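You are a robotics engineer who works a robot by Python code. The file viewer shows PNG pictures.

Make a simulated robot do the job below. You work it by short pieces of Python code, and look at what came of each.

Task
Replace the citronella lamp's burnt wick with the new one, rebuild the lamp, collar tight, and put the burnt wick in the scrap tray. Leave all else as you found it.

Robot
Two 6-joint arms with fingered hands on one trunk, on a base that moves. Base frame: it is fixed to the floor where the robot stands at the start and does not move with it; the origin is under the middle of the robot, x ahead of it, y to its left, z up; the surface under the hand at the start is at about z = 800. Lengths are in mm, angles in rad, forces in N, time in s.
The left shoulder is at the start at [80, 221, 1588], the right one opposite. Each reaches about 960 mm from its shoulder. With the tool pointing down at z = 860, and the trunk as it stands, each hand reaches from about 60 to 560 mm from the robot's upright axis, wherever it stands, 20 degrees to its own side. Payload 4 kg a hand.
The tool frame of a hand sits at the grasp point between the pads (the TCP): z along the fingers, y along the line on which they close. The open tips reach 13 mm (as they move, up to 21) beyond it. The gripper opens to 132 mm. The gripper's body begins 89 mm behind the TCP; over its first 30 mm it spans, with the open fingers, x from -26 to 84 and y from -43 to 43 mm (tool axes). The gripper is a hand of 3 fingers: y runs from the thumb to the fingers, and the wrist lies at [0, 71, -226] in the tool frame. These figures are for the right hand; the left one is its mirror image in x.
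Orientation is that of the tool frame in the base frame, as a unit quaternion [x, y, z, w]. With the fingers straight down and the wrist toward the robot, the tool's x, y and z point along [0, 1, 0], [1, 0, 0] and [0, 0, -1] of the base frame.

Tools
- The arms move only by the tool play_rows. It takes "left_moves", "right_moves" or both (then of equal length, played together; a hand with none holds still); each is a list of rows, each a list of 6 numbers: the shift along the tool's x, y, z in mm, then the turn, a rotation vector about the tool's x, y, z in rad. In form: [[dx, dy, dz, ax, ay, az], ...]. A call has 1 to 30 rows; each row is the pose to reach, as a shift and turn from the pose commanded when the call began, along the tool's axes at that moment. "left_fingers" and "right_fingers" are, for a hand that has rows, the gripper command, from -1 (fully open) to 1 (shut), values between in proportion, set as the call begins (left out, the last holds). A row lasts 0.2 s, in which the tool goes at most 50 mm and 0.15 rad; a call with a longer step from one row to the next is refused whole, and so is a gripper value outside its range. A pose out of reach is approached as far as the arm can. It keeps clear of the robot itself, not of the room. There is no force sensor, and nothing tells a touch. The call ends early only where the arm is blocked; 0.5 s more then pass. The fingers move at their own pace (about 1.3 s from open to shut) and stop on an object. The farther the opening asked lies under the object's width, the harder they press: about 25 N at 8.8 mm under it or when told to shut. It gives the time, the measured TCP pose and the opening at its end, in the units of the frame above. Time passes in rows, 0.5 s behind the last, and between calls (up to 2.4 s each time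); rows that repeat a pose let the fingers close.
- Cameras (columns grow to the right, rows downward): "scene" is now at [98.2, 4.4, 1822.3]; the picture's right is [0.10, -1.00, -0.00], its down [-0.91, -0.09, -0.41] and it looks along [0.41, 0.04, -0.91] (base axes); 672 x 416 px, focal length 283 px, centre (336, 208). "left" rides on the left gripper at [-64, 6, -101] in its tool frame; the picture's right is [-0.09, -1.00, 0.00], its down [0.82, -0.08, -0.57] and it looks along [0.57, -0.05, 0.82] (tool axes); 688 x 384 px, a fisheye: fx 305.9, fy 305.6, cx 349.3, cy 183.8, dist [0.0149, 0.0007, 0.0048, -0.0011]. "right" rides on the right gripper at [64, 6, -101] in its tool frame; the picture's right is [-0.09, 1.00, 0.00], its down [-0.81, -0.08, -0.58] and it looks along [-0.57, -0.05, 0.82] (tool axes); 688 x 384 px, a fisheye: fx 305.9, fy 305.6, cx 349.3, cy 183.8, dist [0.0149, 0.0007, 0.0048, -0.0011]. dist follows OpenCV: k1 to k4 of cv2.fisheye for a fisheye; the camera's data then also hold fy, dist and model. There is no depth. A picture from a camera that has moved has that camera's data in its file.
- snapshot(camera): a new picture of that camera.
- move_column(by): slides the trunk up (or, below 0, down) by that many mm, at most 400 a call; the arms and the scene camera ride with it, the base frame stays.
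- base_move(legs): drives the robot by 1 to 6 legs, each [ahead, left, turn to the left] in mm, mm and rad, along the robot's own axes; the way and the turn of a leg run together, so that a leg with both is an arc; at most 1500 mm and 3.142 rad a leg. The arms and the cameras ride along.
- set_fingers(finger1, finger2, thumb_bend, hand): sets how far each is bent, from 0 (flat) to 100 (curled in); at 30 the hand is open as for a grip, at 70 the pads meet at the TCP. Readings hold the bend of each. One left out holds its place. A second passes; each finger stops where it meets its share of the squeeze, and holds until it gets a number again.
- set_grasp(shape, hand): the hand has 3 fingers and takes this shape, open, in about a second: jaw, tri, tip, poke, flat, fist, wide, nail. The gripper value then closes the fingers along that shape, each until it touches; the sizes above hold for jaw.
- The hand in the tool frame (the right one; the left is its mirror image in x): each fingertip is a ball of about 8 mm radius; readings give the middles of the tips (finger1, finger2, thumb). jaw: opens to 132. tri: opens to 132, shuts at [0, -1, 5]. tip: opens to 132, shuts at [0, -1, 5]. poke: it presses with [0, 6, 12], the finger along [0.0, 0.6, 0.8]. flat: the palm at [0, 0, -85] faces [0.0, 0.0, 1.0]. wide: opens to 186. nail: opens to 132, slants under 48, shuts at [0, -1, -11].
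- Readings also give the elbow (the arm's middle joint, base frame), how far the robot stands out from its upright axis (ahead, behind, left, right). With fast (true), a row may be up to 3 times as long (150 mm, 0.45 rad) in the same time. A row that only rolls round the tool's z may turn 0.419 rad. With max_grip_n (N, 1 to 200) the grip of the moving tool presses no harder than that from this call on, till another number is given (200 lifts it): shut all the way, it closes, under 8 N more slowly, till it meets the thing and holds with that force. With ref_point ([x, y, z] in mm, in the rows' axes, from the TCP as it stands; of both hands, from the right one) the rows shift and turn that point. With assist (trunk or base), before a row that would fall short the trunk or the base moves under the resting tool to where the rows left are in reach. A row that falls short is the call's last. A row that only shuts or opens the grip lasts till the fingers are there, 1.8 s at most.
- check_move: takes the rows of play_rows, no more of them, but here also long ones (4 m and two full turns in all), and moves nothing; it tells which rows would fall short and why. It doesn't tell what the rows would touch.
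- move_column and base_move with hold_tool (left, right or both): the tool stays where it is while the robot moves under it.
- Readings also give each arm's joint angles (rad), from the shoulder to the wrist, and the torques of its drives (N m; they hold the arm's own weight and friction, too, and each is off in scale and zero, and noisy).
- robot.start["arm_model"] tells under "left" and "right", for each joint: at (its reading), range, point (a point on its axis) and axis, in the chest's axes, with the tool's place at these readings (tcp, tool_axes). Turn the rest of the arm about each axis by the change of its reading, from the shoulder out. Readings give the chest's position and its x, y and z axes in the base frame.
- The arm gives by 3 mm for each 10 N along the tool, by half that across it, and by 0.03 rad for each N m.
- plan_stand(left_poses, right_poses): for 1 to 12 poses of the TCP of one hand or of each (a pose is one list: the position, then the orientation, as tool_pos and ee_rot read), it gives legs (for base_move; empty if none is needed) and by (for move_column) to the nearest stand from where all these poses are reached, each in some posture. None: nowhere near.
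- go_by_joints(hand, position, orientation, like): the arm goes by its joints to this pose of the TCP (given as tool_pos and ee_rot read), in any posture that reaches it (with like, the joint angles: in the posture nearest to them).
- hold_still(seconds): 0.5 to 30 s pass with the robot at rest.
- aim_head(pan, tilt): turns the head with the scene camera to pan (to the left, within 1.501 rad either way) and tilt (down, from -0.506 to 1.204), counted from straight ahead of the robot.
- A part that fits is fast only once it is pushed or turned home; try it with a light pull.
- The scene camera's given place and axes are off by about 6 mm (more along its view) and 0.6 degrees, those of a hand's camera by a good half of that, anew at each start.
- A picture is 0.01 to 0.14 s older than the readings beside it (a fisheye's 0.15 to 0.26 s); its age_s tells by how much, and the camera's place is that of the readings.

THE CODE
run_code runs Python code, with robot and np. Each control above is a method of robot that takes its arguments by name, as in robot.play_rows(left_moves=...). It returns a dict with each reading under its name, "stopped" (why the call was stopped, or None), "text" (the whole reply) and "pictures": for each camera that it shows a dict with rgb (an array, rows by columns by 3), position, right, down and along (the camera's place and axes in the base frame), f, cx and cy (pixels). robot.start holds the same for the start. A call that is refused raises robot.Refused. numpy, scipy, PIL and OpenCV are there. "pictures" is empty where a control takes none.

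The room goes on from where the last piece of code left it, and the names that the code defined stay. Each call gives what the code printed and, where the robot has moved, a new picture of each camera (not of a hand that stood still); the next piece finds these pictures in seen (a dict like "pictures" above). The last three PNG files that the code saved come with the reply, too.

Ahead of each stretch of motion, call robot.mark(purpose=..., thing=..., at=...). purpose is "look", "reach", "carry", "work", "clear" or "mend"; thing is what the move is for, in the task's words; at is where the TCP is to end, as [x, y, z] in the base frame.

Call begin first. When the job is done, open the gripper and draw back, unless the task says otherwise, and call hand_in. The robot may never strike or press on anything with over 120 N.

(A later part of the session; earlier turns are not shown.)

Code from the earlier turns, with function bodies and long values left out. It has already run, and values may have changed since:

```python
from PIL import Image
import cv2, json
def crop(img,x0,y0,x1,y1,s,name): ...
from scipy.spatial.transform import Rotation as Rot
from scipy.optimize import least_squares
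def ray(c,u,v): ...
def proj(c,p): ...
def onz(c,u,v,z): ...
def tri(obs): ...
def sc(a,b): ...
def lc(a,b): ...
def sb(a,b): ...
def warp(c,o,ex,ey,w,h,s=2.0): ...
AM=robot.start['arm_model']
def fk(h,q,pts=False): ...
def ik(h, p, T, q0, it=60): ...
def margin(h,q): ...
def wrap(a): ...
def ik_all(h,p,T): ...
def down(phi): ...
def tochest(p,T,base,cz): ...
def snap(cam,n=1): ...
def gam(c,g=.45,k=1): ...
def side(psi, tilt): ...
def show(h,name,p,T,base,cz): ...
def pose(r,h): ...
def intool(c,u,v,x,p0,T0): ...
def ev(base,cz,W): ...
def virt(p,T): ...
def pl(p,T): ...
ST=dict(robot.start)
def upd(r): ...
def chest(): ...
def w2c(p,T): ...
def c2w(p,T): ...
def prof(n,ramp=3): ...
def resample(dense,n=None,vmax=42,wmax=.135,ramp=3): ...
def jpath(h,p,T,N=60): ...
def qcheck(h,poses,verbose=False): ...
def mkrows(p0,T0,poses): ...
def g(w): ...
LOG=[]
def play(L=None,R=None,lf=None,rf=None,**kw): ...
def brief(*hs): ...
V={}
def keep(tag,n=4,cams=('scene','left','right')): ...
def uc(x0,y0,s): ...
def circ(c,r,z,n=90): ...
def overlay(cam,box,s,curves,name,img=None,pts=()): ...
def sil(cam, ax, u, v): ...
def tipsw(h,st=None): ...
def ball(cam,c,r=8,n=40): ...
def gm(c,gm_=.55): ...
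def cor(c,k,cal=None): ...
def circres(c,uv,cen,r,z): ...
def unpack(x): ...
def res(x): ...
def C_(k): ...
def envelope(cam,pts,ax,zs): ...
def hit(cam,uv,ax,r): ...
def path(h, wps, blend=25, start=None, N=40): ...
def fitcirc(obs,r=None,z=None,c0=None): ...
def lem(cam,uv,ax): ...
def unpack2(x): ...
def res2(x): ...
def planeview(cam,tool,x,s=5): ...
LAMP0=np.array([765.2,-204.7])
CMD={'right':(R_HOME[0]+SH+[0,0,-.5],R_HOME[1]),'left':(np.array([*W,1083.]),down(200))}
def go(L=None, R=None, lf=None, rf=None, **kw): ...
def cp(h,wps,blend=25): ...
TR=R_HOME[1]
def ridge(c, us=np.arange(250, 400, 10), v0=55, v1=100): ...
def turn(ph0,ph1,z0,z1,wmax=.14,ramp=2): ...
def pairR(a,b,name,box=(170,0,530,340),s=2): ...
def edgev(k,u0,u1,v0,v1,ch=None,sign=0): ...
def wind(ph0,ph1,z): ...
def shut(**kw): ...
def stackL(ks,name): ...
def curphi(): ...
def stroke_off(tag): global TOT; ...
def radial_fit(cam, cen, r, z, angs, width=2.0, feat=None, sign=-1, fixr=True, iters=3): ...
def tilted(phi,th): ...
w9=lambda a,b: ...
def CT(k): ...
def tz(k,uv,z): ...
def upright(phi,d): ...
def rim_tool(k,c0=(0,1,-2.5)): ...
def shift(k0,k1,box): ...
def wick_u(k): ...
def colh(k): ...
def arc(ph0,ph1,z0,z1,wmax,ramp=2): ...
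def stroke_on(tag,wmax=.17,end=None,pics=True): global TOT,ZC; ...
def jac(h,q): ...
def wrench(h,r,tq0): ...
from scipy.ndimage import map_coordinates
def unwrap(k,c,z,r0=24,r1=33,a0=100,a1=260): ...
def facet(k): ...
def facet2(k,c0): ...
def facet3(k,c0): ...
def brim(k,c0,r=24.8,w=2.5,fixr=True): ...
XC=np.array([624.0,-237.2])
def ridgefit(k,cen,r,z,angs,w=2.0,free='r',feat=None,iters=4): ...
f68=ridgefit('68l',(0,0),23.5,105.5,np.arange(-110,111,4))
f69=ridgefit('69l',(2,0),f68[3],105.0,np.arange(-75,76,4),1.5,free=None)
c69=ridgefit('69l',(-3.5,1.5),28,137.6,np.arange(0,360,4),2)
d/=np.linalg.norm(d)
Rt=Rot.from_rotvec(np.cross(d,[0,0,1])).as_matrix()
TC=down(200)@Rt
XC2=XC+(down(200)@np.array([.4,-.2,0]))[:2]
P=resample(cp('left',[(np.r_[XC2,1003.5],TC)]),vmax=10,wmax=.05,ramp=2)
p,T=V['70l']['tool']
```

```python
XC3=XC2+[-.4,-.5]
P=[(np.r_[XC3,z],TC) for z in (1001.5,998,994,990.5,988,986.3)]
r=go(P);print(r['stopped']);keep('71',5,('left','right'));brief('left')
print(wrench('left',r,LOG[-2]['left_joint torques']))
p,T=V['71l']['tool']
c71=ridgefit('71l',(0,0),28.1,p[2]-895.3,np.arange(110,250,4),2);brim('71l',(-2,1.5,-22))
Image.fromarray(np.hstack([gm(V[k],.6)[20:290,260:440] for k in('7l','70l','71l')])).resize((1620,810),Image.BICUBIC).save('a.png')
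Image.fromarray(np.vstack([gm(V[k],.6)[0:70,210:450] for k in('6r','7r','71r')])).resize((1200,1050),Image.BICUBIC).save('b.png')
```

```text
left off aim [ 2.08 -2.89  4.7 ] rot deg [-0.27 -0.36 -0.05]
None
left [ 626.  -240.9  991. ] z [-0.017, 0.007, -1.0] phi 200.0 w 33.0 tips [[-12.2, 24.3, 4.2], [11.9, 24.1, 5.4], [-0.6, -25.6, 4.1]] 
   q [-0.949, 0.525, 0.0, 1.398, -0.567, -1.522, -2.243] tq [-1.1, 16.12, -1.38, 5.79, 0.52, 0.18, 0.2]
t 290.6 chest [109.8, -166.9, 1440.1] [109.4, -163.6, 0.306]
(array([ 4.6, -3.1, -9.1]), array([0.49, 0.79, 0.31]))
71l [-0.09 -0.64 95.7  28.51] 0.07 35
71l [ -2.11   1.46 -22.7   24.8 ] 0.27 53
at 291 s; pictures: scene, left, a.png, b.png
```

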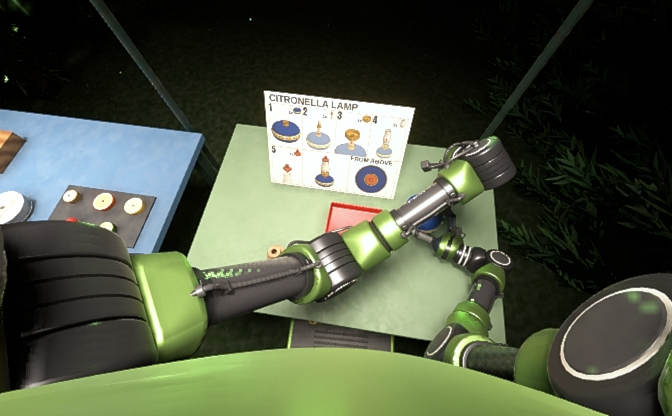

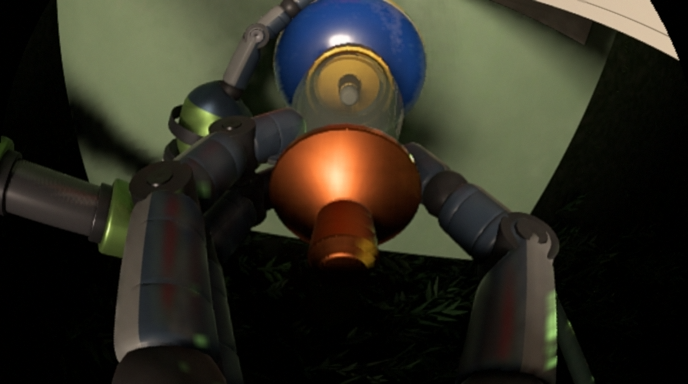

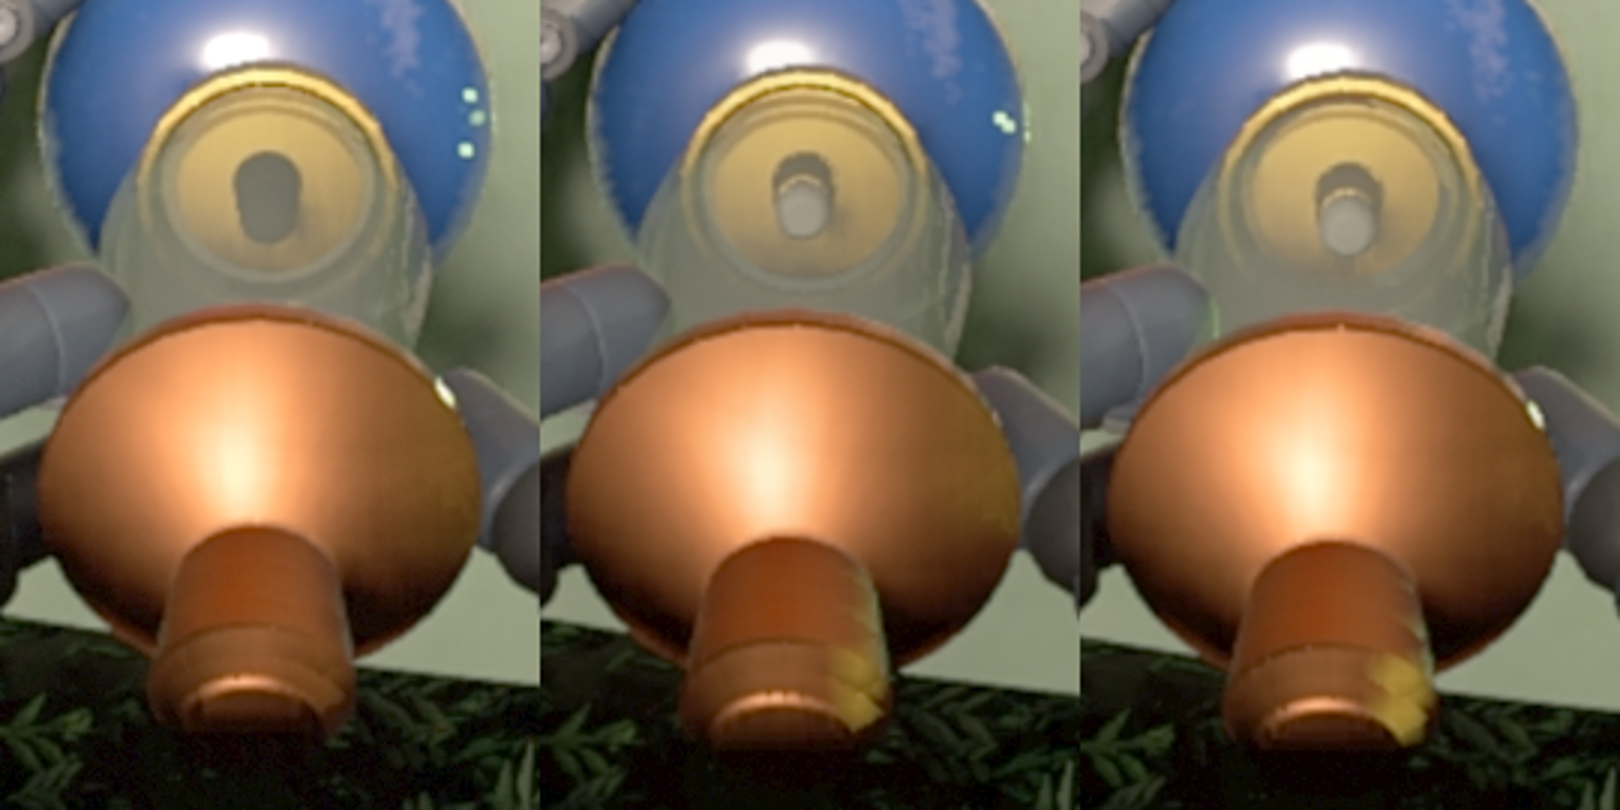

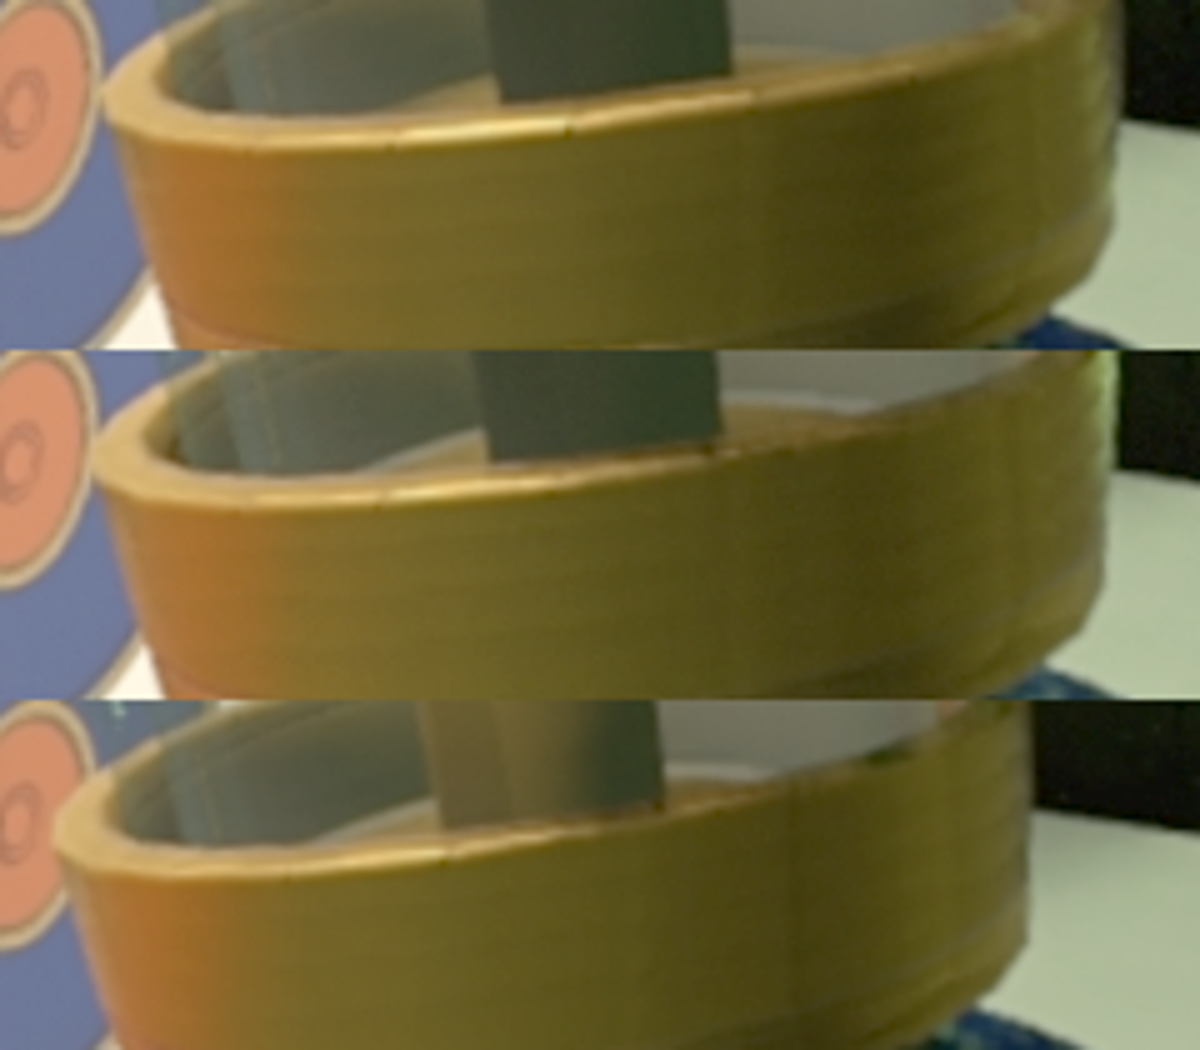

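```python
robot.mark(purpose="clear", thing="chimney", at=[624,-238,994])
P=[(np.r_[XC3+[-.3,.4],z],TC) for z in (988.5,990,990.5,991.5)]
r=go(P,lf=g(78));keep('72',5,('left','right'));brief('left')
for k in ('6l','7l','71l','72l'):
    p,T=V[k]['tool'];z=p[2]-895.3
    c=ridgefit(k,(-1,0),28.3,z,np.arange(110,250,4),2.5);b=brim(k,(-1,0,-19))
Image.fromarray(np.hstack([gm(V[k],.6)[20:290,260:440] for k in('6l','67l','72l')])).resize((1620,810),Image.BICUBIC).save('a.png')
Image.fromarray(np.vstack([gm(V[k],.6)[0:70,210:450] for k in('6r','71r','72r')])).resize((1200,1050),Image.BICUBIC).save('b.png')
```

```text
left off aim [ 1.48 -1.39  0.9 ] rot deg [-0.2  -0.27 -0.05]
left [ 625.1 -239.   992.4] z [-0.019, 0.008, -1.0] phi 200.0 w 77.5 tips [[-12.4, 45.7, 5.1], [12.0, 47.4, 4.8], [0.7, -48.1, 4.1]] 
   q [-0.949, 0.525, 0.0, 1.405, -0.565, -1.529, -2.246] tq [-0.44, 19.15, -1.27, 7.73, 0.13, 0.31, -0.02]
t 291.9 chest [110.3, -167.2, 1439.9] [109.4, -163.6, 0.306]
6l [-2.04 -0.22 98.8  28.07] 0.09 35
6l [ -0.88  -0.79 -16.2   24.8 ] 0.12 53
7l [-1.52 -0.14 99.2  28.46] 0.08 35
7l [ -1.79   0.95 -19.51  24.8 ] 0.35 53
71l [-0.03 -0.63 95.7  28.54] 0.07 35
71l [ -2.04   1.39 -22.53  24.8 ] 0.27 53
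72l [ 0.8  -1.61 97.1  28.44] 0.09 35
72l [ -1.1    0.42 -20.88  24.8 ] 0.25 53
at 292 s; pictures: scene, left, a.png, b.png
```

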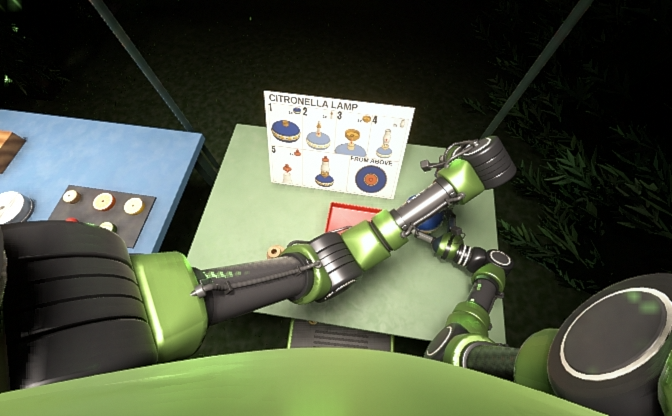

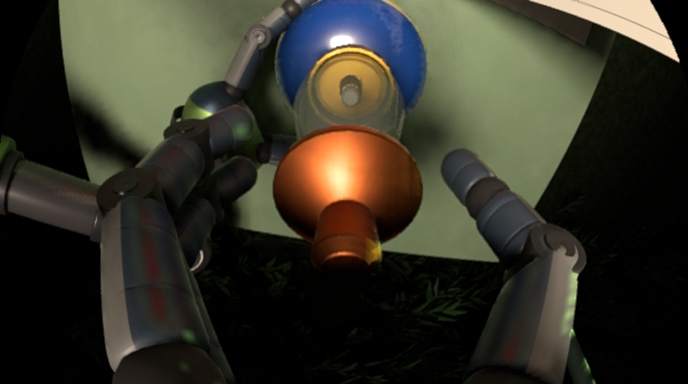

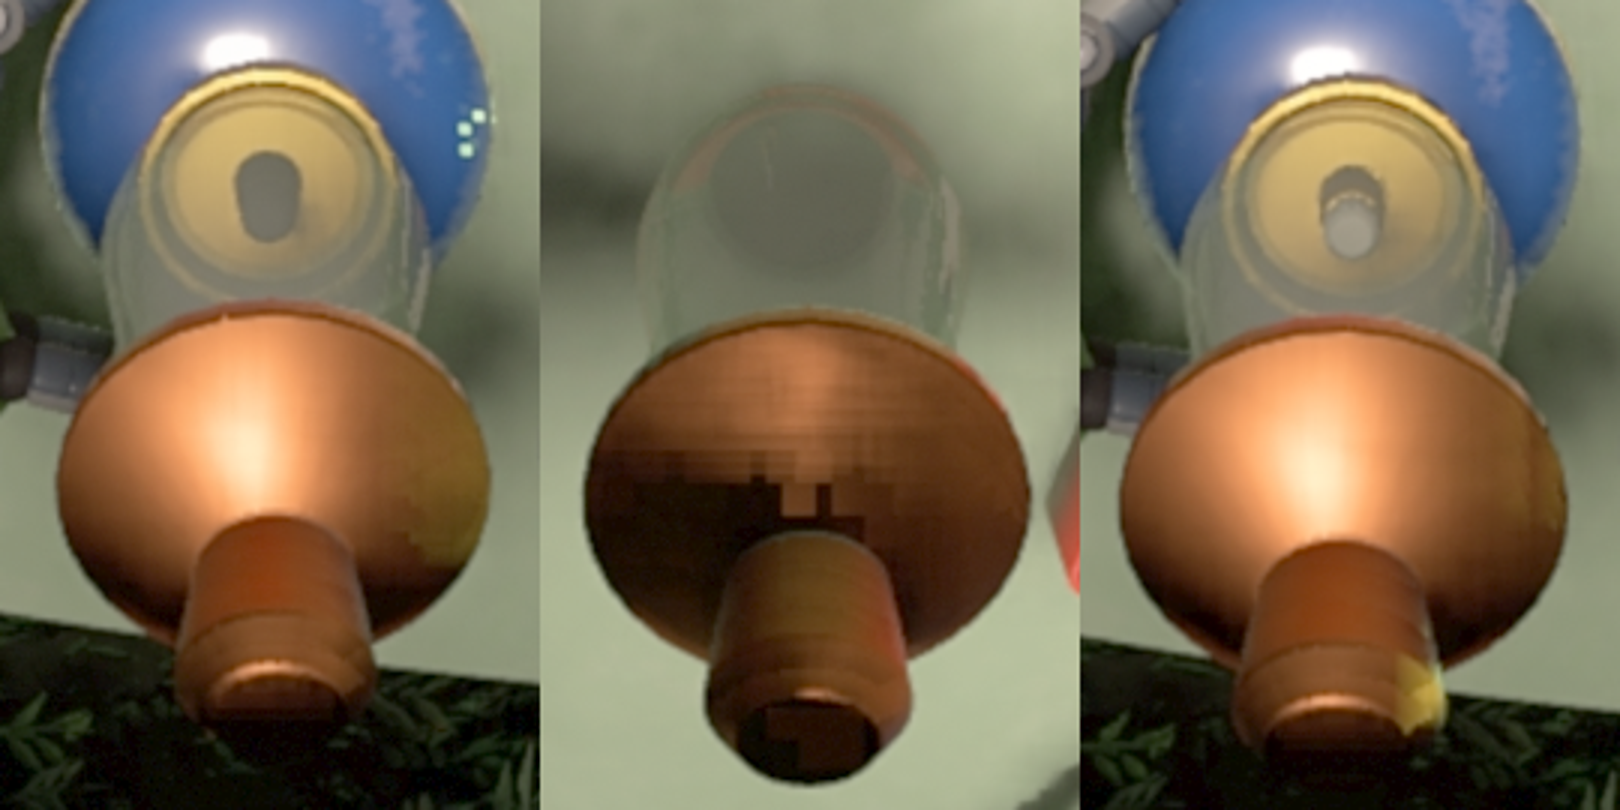

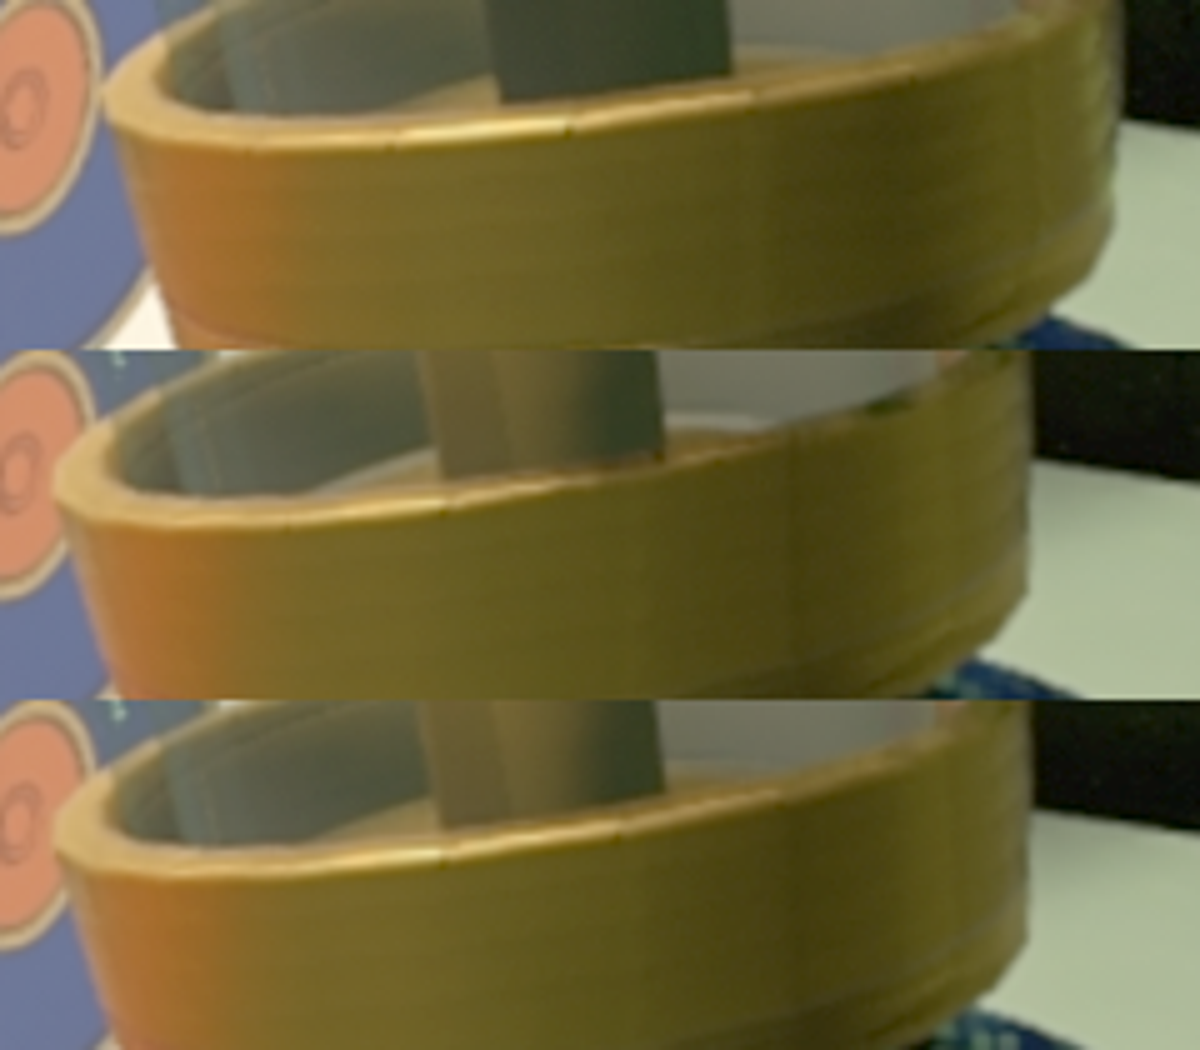

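```python
def edgefit(k,cen,r,z,angs,w,F,sign=-1,nrm=None,iters=4):
    # circle of fixed radius, square to the world's vertical
    cam=CT(k);T=V[k]['tool'][1];n=T.T@[0,0,-1.];e1=np.cross([0,1,0],n);e1/=np.linalg.norm(e1);e2=np.cross(n,e1)
    c=np.array([cen[0],cen[1],z],float)
    for it in range(iters):
        obs=[]
        for a in np.radians(angs):
            rr=r+np.linspace(-w,w,81);uv=proj(cam,c+np.outer(rr,np.cos(a)*e1+np.sin(a)*e2))
            v=map_coordinates(F,[uv[:,1],uv[:,0]],order=3,mode='nearest');i=np.argmax(sign*np.gradient(v))
            if 1<i<79: obs.append(ray(cam,*uv[i]))
        def f(y):
            return [np.linalg.norm(cam['position']+d*((y-cam['position'])@n)/(d@n)-y)-r for d in obs]
        s=least_squares(f,c,loss='soft_l1',f_scale=.1);c=s.x
    return c,round(float(np.median(np.abs(s.fun))),3),len(obs),n
for k,zb,zc,cc in (('6l',-16,98.8,(-2,-.2)),('72l',-20.5,94.5,(.2,-1.5))):
    A=V[k]['f32'];F=cv2.GaussianBlur(np.sqrt(A[...,0]+1)-np.sqrt(A[...,2]+1),(0,0),.6)
    b,e,n1,n=edgefit(k,(-1,0),24.8,zb,np.r_[np.arange(65,135,3),np.arange(225,295,3)],2,F)
    c,e2_,n2,_=edgefit(k,cc,29.9,zc,np.arange(112,250,3),2,F)
    fo,e3,n3_,_=edgefit(k,cc,66.3,zc+68,np.r_[np.arange(80,135,3),np.arange(225,280,3)],4,-F)
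    print(k,'brim',np.round(b,2),e,n1,'rim',np.round(c,2),e2_,n2,'fount',np.round(fo,2),e3,'brim over rim',round((c-b)@n,2),'over fount',round((fo-b)@n,2),'side',np.round((b-c)-((b-c)@n)*n,2))
```

```text
6l brim [ -0.84  -0.79 -16.47] 0.048 48 rim [ -1.66  -0.31 104.64] 0.053 46 fount [  0.5   -0.53 170.06] 0.093 brim over rim 121.12 over fount 186.53 side [ 0.48 -0.54  0.  ]
72l brim [ -0.74   0.48 -20.85] 0.054 48 rim [ 0.4  -1.58 99.77] 0.095 46 fount [  3.34  -2.76 165.7 ] 0.112 brim over rim 120.64 over fount 186.61 side [ 0.55  0.28 -0.  ]
at 292 s; pictures: none, as the robot has not moved
```

```python
p0=CMD['left'][0].copy();PARKL=np.array([450.,40,1110])
robot.mark(purpose="clear", thing="chimney", at=PARKL.tolist())
W=[(np.r_[p0[:2],1105.],down(200)),(PARKL,down(205))]
P=resample(cp('left',W,30),vmax=38,wmax=.1,ramp=3)
print(len(P),qcheck('left',P));print([np.round(p[0]).tolist() for p in P])
assert all(np.linalg.norm(p[0][:2]-p0[:2])<3 for p in P if p[0][2]<1075)
r=go(P);print(r['stopped']);keep('73',4);brief()
```

```text
15 0.055108305228862786
[[624.0, -238.0, 1000.0], [624.0, -238.0, 1018.0], [624.0, -238.0, 1045.0], [623.0, -237.0, 1081.0], [611.0, -218.0, 1105.0], [592.0, -188.0, 1106.0], [573.0, -157.0, 1106.0], [554.0, -127.0, 1107.0], [535.0, -97.0, 1108.0], [516.0, -66.0, 1108.0], [497.0, -36.0, 1109.0], [478.0, -6.0, 1109.0], [464.0, 17.0, 1110.0], [455.0, 32.0, 1110.0], [450.0, 40.0, 1110.0]]
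left off aim [-0.1 -0.2 -0.7] rot deg [-0.12 -0.19  0.  ]
None
left [ 449.9   39.8 1109.3] z [0.003, -0.002, -1.0] phi 205.0 w 77.2 tips [[-11.8, 47.4, 5.2], [12.0, 47.4, 4.8], [0.7, -48.1, 4.1]] 
   q [-0.518, 0.051, 0.0, 2.524, -0.428, -1.948, -2.779] tq [-0.81, 7.62, -1.24, 6.33, 0.1, 0.31, 0.0]
right [ 621.5 -247.3  833.6] z [0.681, 0.702, -0.209] phi 315.8 w 122.7 tips [[11.9, 62.8, 6.7], [-11.4, 65.5, 5.4], [0.0, -74.5, 3.4]] 
   q [0.668, -0.12, 0.0, 1.244, 1.297, -1.768, -0.358] tq [0.0, 5.95, -0.66, 4.99, -0.1, 0.24, -0.11]
t 295.4 chest [109.2, -167.2, 1440.8] [109.4, -163.6, 0.306]
at 295 s; pictures: scene, left
```

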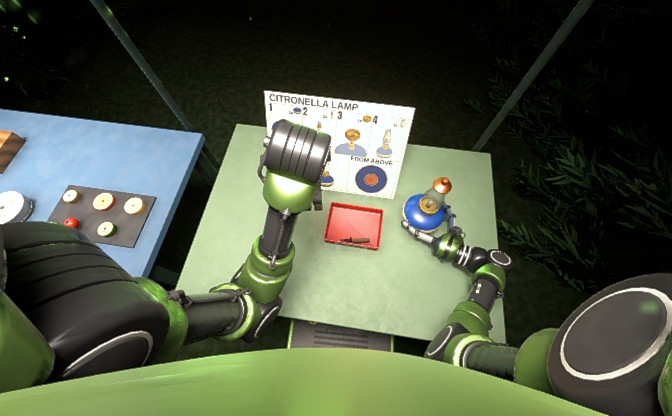

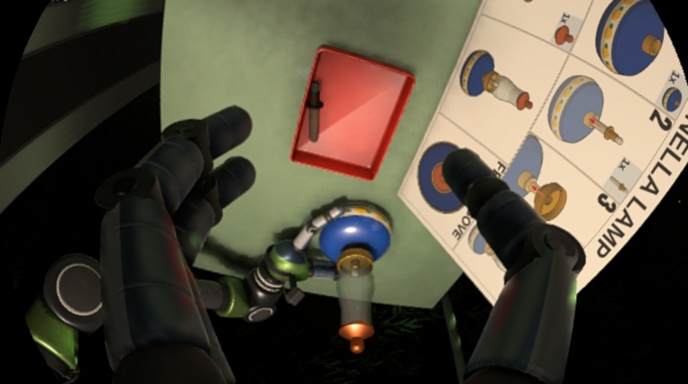

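```python
print(CMD['right'][1], TR)
pR,TR0=CMD['right'];Rz=lambda a: Rot.from_euler('z',a,degrees=True).as_matrix()
off=np.array([624.5,-238.3,0])-np.r_[pR[:2],0]
for a in (0,5,8,11):
    T1=Rz(a)@TR0;p1=np.r_[LAMP0[:2],pR[2]]-Rz(a)@off
    P=resample(cp('right',[(p1,T1)]),vmax=12,wmax=.05,ramp=3)
    back=[(p1-T1[:,2]*s,T1) for s in (30,60,90,120)]
    print(a,np.round(p1,1),len(P),qcheck('right',P),qcheck('right',P+back))
```

```text
[[ 0.15  0.72  0.68]
 [ 0.15 -0.69  0.7 ]
 [ 0.98 -0.   -0.21]] [[ 0.15  0.72  0.68]
 [ 0.15 -0.69  0.7 ]
 [ 0.98 -0.   -0.21]]
0 [ 761.8 -213.   832. ] 16 0.25150632760432323 0.1624070836785374
5 [ 762.5 -213.3  832. ] 16 0.24993004264672258 0.08889779901748374
8 [ 763.  -213.4  832. ] 16 0.2489861837535987 0.0526492682479649
11 [ 763.4 -213.5  832. ] 16 -9 -9
at 295 s; pictures: none, as the robot has not moved
```

```python
for a in (0,4):
    T1=Rz(a)@TR0;p1=np.r_[LAMP0[:2],pR[2]]-Rz(a)@off
    P=resample(cp('right',[(p1,T1)]),vmax=12,wmax=.05,ramp=3)
    qcheck('right',P[::5]+P[-1:],True)
    print(robot.check_move(right_moves=mkrows(*CMD['right'],P))['text'][:500])
print(AM['right']['range'])
```

```text
[ 624. -246.  832.] [ 0.68  0.7  -0.21] [ 0.66 -0.1   1.21  1.29 -1.76 -0.37] 0.25
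[ 670. -235.  832.] [ 0.68  0.7  -0.21] [ 0.58  0.02  1.09  1.33 -1.69 -0.36] 0.32
[ 724. -222.  832.] [ 0.68  0.7  -0.21] [ 0.51  0.17  0.89  1.36 -1.62 -0.38] 0.39
[ 762. -213.  832.] [ 0.68  0.7  -0.21] [ 0.47  0.31  0.69  1.38 -1.57 -0.44] 0.44
[ 762. -213.  832.] [ 0.68  0.7  -0.21] [ 0.47  0.31  0.69  1.38 -1.57 -0.44] 0.44
every row is in reach
right fingertips at the last pose, as now bent (base frame): [[814.0, -252.0, 844.0], [812.0, -257.0, 820.0], [711.0, -160.0, 832.0]]
[ 624. -246.  832.] [ 0.68  0.7  -0.21] [ 0.66 -0.1   1.21  1.29 -1.76 -0.37] 0.25
[ 670. -235.  832.] [ 0.66  0.72 -0.21] [ 0.58  0.03  1.07  1.32 -1.71 -0.37] 0.3
[ 724. -222.  832.] [ 0.64  0.74 -0.21] [ 0.51  0.21  0.83  1.33 -1.66 -0.41] 0.35
[ 762. -213.  832.] [ 0.63  0.75 -0.21] [ 0.48  0.39  0.55  1.33 -1.62 -0.5 ] 0.38
[ 762. -213.  832.] [ 0.63  0.75 -0.21] [ 0.48  0.39  0.55  1.33 -1.62 -0.5 ] 0.38
every row is in reach
right fingertips at the last pose, as now bent (base frame): [[817.0, -248.0, 844.0], [815.0, -254.0, 820.0], [708.0, -164.0, 832.0]]
[[-1.8675, 1.8675], [-1.15192, 2.16421], [0.0, 0.0], [0.03491, 2.56563], [-2.86234, 2.86234], [-2.00713, 2.00713], [-3.00197, 3.00197]]
at 295 s; pictures: scene
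```

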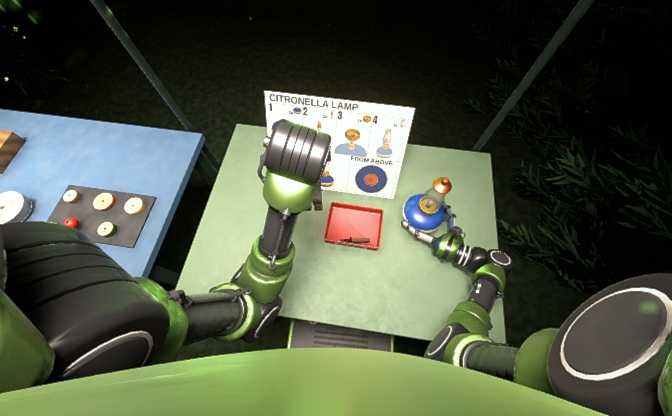

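```python
p1=np.r_[LAMP0[:2],pR[2]]-off
robot.mark(purpose="carry", thing="citronella lamp", at=np.round(p1,1).tolist())
pm=pR+(p1-pR)*.3+[0,0,.5]
P=resample(cp('right',[(pm,TR0)]),vmax=10,wmax=.05,ramp=3);print(len(P))
r=go(R=P);print(r['stopped']);keep('74',3);brief('right');colh('73r');colh('74r')
pairR('73r','74r','a.png',box=(150,0,540,345),s=2)
```

```text
8
right off aim [-6.21 -1.68  2.3 ] rot deg [0.49 0.4  0.37]
None
right [ 657.1 -238.2  834.8] z [0.672, 0.71, -0.209] phi 316.4 w 121.7 tips [[12.2, 61.9, 5.7], [-12.2, 63.6, 5.9], [0.7, -76.1, 2.7]] 
   q [0.6, -0.023, 0.0, 1.14, 1.323, -1.723, -0.346] tq [0.86, 11.46, -0.24, 6.28, 0.32, 3.69, 0.06]
t 297.3 chest [108.2, -167.1, 1440.7] [109.5, -163.5, 0.306]
73r rim 33.9 boss 104.86 fount edge 326.79
74r rim 36.36 boss 107.38 fount edge 329.72
at 297 s; pictures: scene, right, a.png
```

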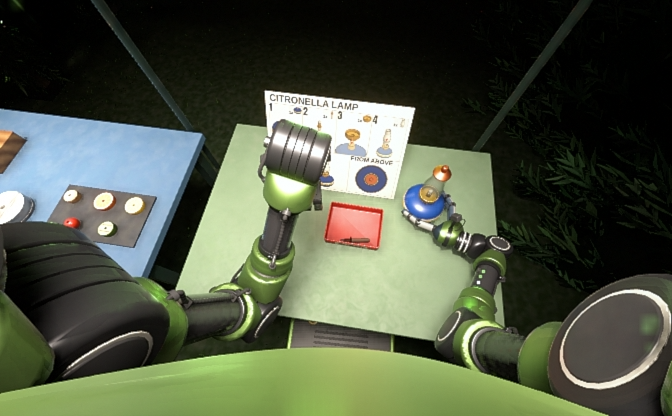

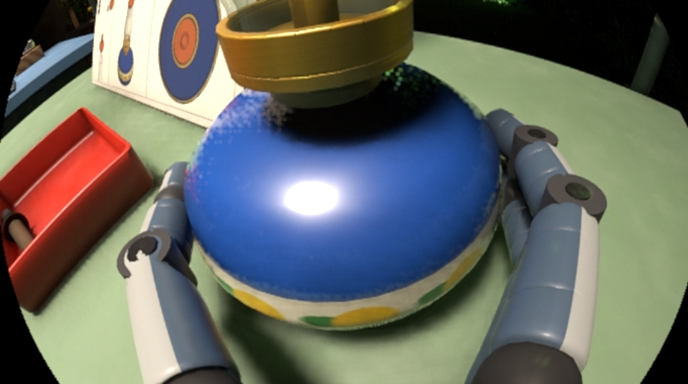

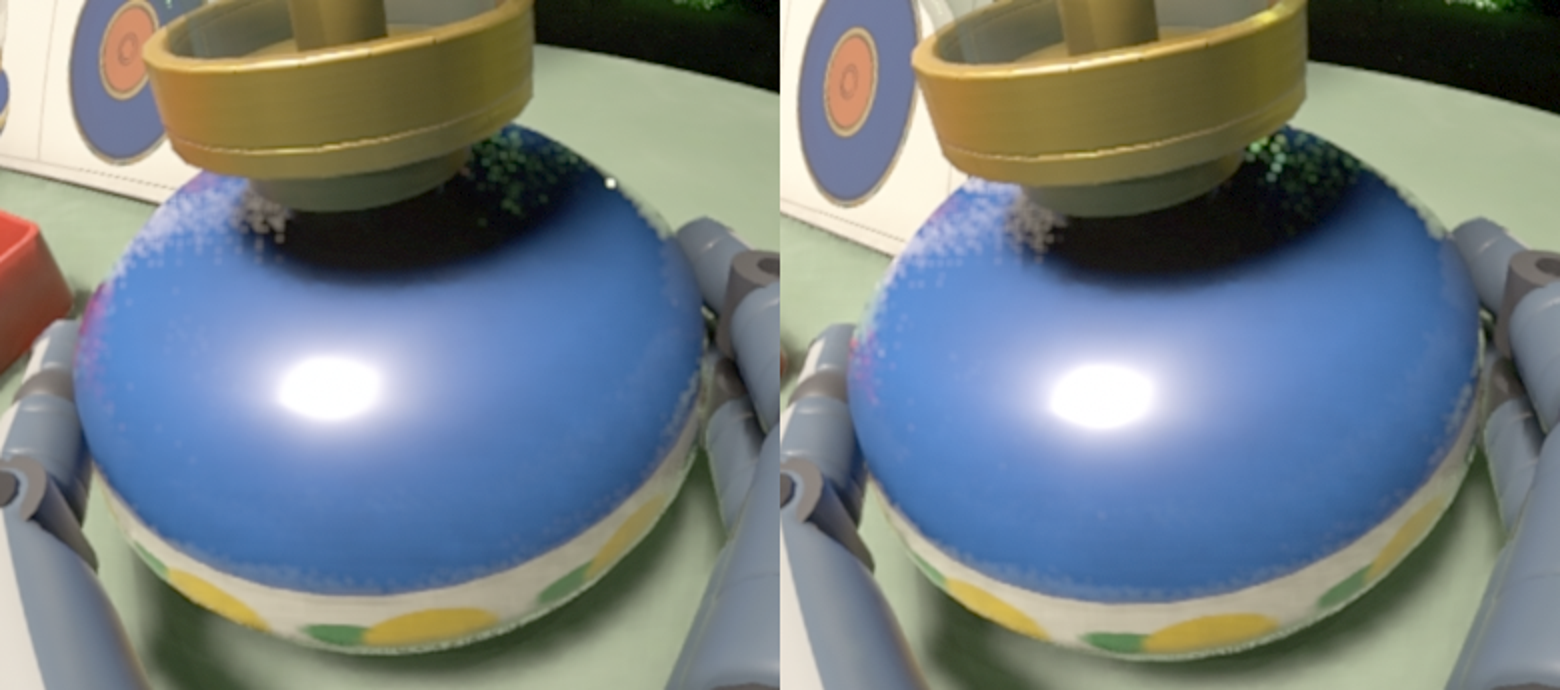

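```python
ref=np.array(LOG[-2]['right_joint torques']);ref[1]+=1.3
print(wrench('right',r,ref))
J=jac('right',np.array(ST['right_joint angles']));c,C=chest();print(np.round((C@J[3:]).T,2)); print(np.round((C@J[:3]).T,2))
Image.fromarray(np.hstack([V[k]['rgb'][150:270,380:500] for k in('73s','74s')])).resize((1440,720),Image.BICUBIC).save('a.png')
Image.fromarray(gm(V['74l'],.7)[180:384,230:460]).resize((920,816),Image.BICUBIC).save('b.png')
```

```text
(array([ 9.8,  4.8, -2.7]), array([-0.89, -0.09, -1.67]))
[[ 0.    0.   -1.  ]
 [-0.29 -0.96 -0.  ]
 [-0.29 -0.96 -0.  ]
 [ 0.86 -0.26 -0.43]
 [-0.47 -0.11 -0.87]
 [ 0.05  0.99 -0.15]]
[[ 0.12 -0.41  0.  ]
 [ 0.58 -0.18  0.36]
 [ 0.22 -0.07  0.33]
 [ 0.1  -0.    0.21]
 [ 0.19 -0.11 -0.09]
 [-0.01 -0.01 -0.09]]
at 297 s; pictures: a.png, b.png
```

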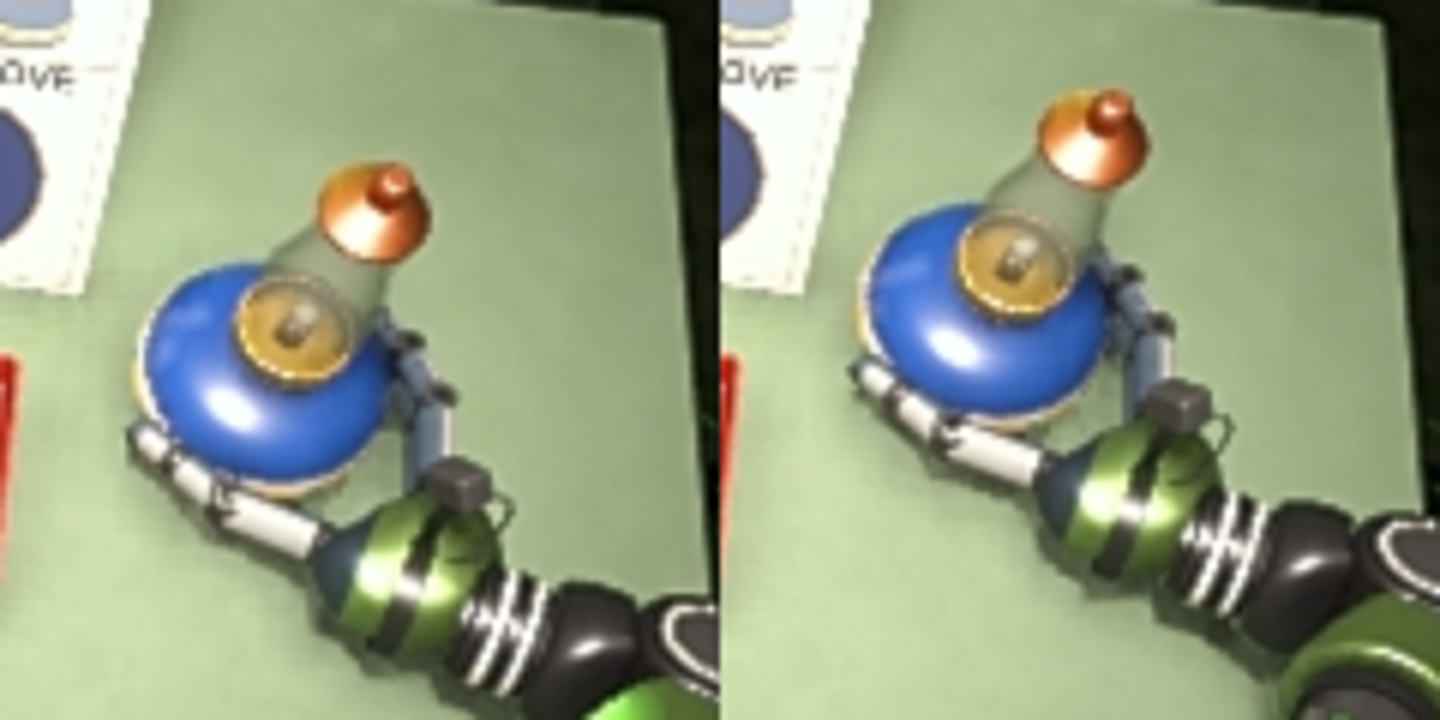

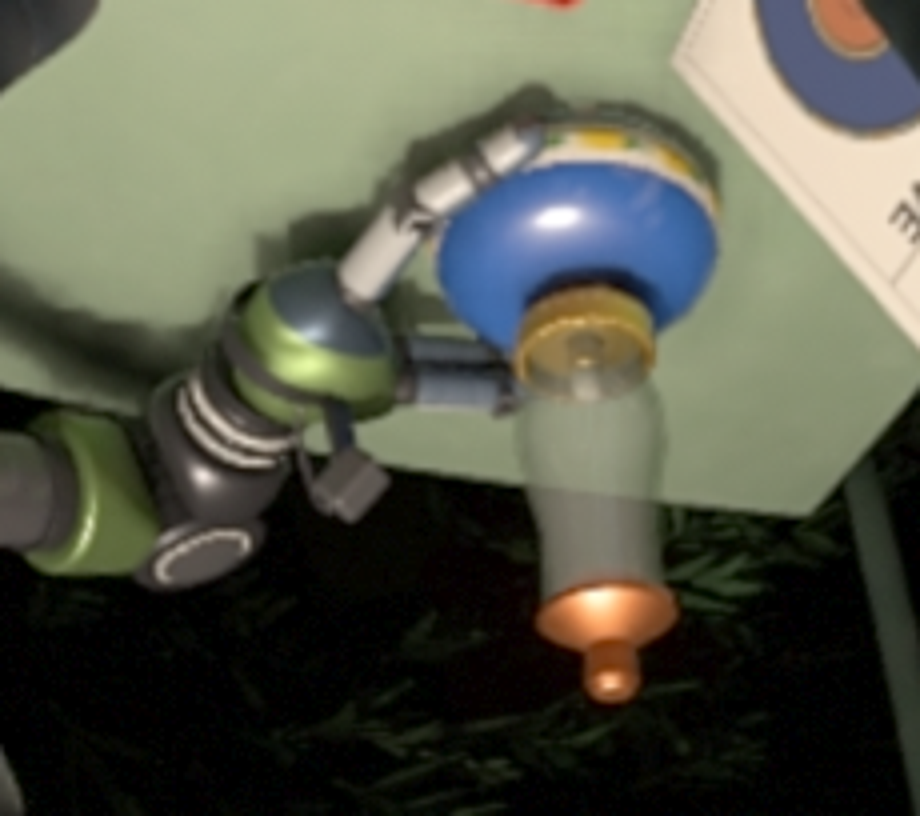

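```python
u=(p1-pR)/np.linalg.norm(p1-pR);pe=p1+4*u+[0,0,1.5]
p0=CMD['right'][0]
P=resample(cp('right',[(p0+u*12+[0,0,1.2],TR0),(pe,TR0)],5),vmax=11,wmax=.05,ramp=3);print(len(P))
r=go(R=P);print(r['stopped']);keep('75',3);brief('right');colh('75r')
pairR('74r','75r','a.png',box=(150,0,540,345),s=2)
Image.fromarray(np.hstack([V[k]['rgb'][130:250,370:490] for k in('74s','75s')])).resize((1440,720),Image.BICUBIC).save('b.png')
```

```text
13
right off aim [-3.69 -1.73  1.6 ] rot deg [0.51 0.58 0.43]
None
right [ 762.  -213.8  835.1] z [0.671, 0.711, -0.211] phi 316.5 w 121.6 tips [[12.2, 61.9, 5.7], [-12.2, 63.6, 5.9], [0.7, -76.1, 2.7]] 
   q [0.473, 0.284, 0.0, 0.744, 1.379, -1.592, -0.407] tq [0.96, 14.85, -0.66, 8.28, 0.72, 2.38, -0.25]
t 300.3 chest [109.0, -167.4, 1441.0] [109.3, -163.6, 0.306]
75r rim 4.71 boss 108.7 fount edge 330.05
at 300 s; pictures: scene, right, a.png, b.png
```

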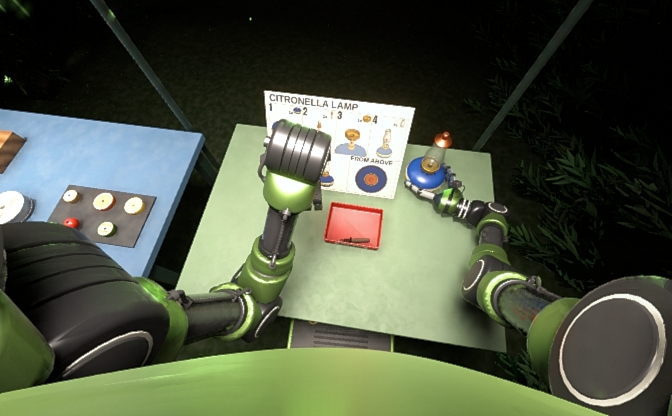

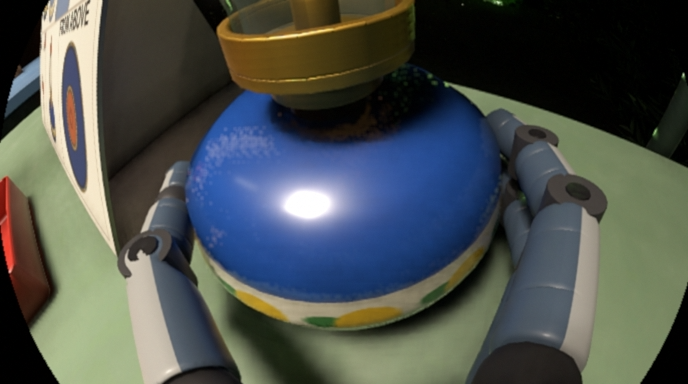

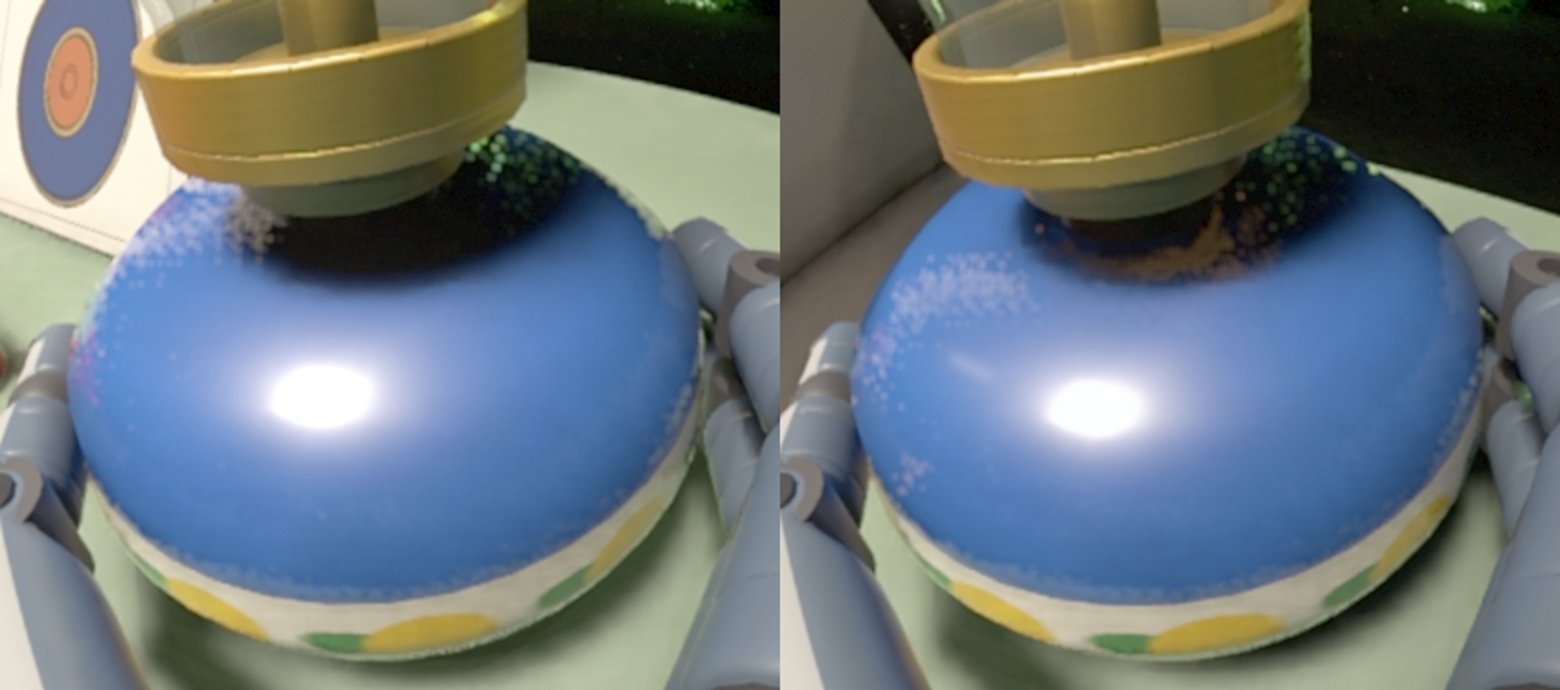

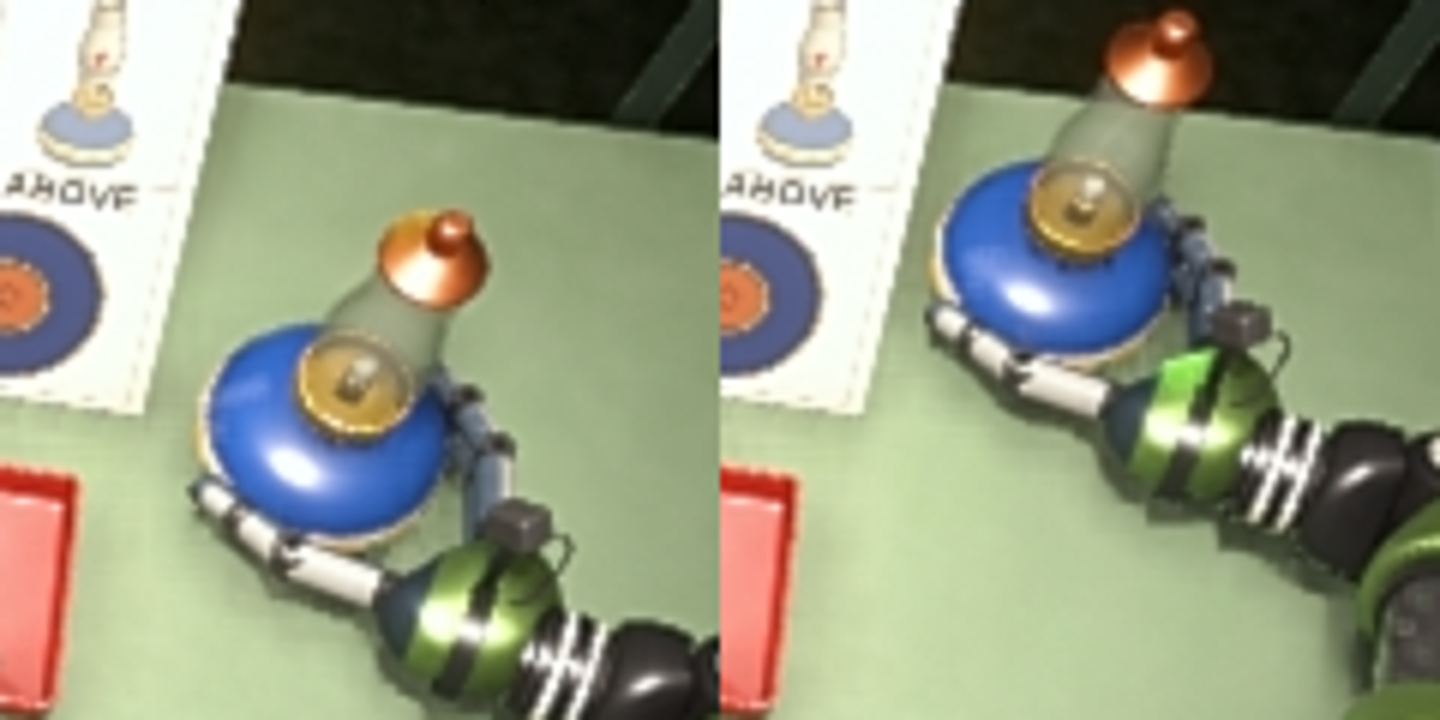

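```python
pa=np.array([762.3,-212.6,833.3])-TR0[:,1]*1.5
Wp=[(pa-TR0[:,2]*95,TR0),(np.array([640.,-345,940]),side(36,20))]
save=CMD['right'];CMD['right']=(pa,TR0)
PB_=resample(cp('right',Wp,30),vmax=32,wmax=.1,ramp=3);CMD['right']=save
PW=[(pa,TR0)]*3+PB_
print(len(PW),qcheck('right',PW));print([np.round(p[0]).tolist() for p in PW])
print(robot.check_move(right_moves=mkrows(*CMD['right'],PW))['text'][:400])
```

```text
13 0.09009424358828677
[[761.0, -212.0, 833.0], [761.0, -212.0, 833.0], [761.0, -212.0, 833.0], [756.0, -217.0, 835.0], [745.0, -228.0, 838.0], [730.0, -244.0, 843.0], [709.0, -266.0, 850.0], [690.0, -286.0, 865.0], [676.0, -303.0, 886.0], [661.0, -320.0, 907.0], [651.0, -332.0, 924.0], [644.0, -341.0, 935.0], [640.0, -345.0, 940.0]]
every row is in reach
right fingertips at the last pose, as now bent (base frame): [[685.0, -391.0, 950.0], [679.0, -397.0, 927.0], [598.0, -283.0, 939.0]]
at 300 s; pictures: scene
```

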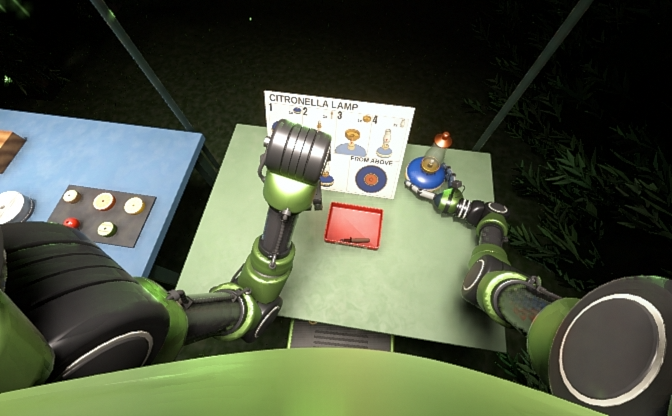

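```python
robot.mark(purpose="clear", thing="citronella lamp", at=[640,-345,940])
r=go(R=[(pa,TR0)]*2,rf=1-2*154/186);brief('right')
assert ST['right_grip_width']>147
r=go(R=PB_);print(r['stopped']);keep('76',5);brief()
Image.fromarray(np.hstack([V[k]['rgb'][115:235,370:490] for k in('75s','76s')])).resize((1440,720),Image.BICUBIC).save('a.png')
Image.fromarray(gm(V['76r'],.7)).resize((1376,768),Image.BICUBIC).save('b.png')
```

```text
right off aim [0.88 0.26 1.6 ] rot deg [ 0.06 -0.15  0.01]
right [ 762.1 -211.3  834.9] z [0.679, 0.704, -0.208] phi 316.1 w 152.4 tips [[12.0, 81.6, 1.7], [-12.7, 81.5, 0.8], [-0.6, -88.5, -4.2]] 
   q [0.468, 0.267, 0.0, 0.775, 1.381, -1.58, -0.405] tq [0.69, 11.97, -0.89, 6.49, 0.6, -0.43, -0.21]
t 301.3 chest [111.5, -166.9, 1439.4] [109.6, -163.5, 0.306]
right off aim [-1.6 -2.3  1.9] rot deg [ 0.13 -0.01 -0.21]
None
left [ 451.1   38.  1110. ] z [0.002, -0.001, -1.0] phi 205.1 w 77.2 tips [[-11.8, 47.4, 5.2], [12.0, 47.4, 4.8], [0.7, -48.1, 4.1]] 
   q [-0.518, 0.052, 0.0, 2.524, -0.431, -1.95, -2.78] tq [-1.37, 7.42, -1.07, 5.78, 0.16, 0.25, 0.02]
right [ 638.4 -347.3  941.9] z [0.762, 0.55, -0.341] phi 305.8 w 153.0 tips [[12.6, 84.9, -1.3], [-12.1, 85.1, -1.8], [-0.4, -84.9, -2.2]] 
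   q [0.904, -0.18, 0.0, 1.724, 1.279, -1.932, 0.098] tq [0.5, 6.51, -1.1, 7.45, 0.68, -0.13, -0.34]
t 304.1 chest [109.5, -166.6, 1440.3] [109.4, -163.6, 0.306]
at 304 s; pictures: scene, right, a.png, b.png
```

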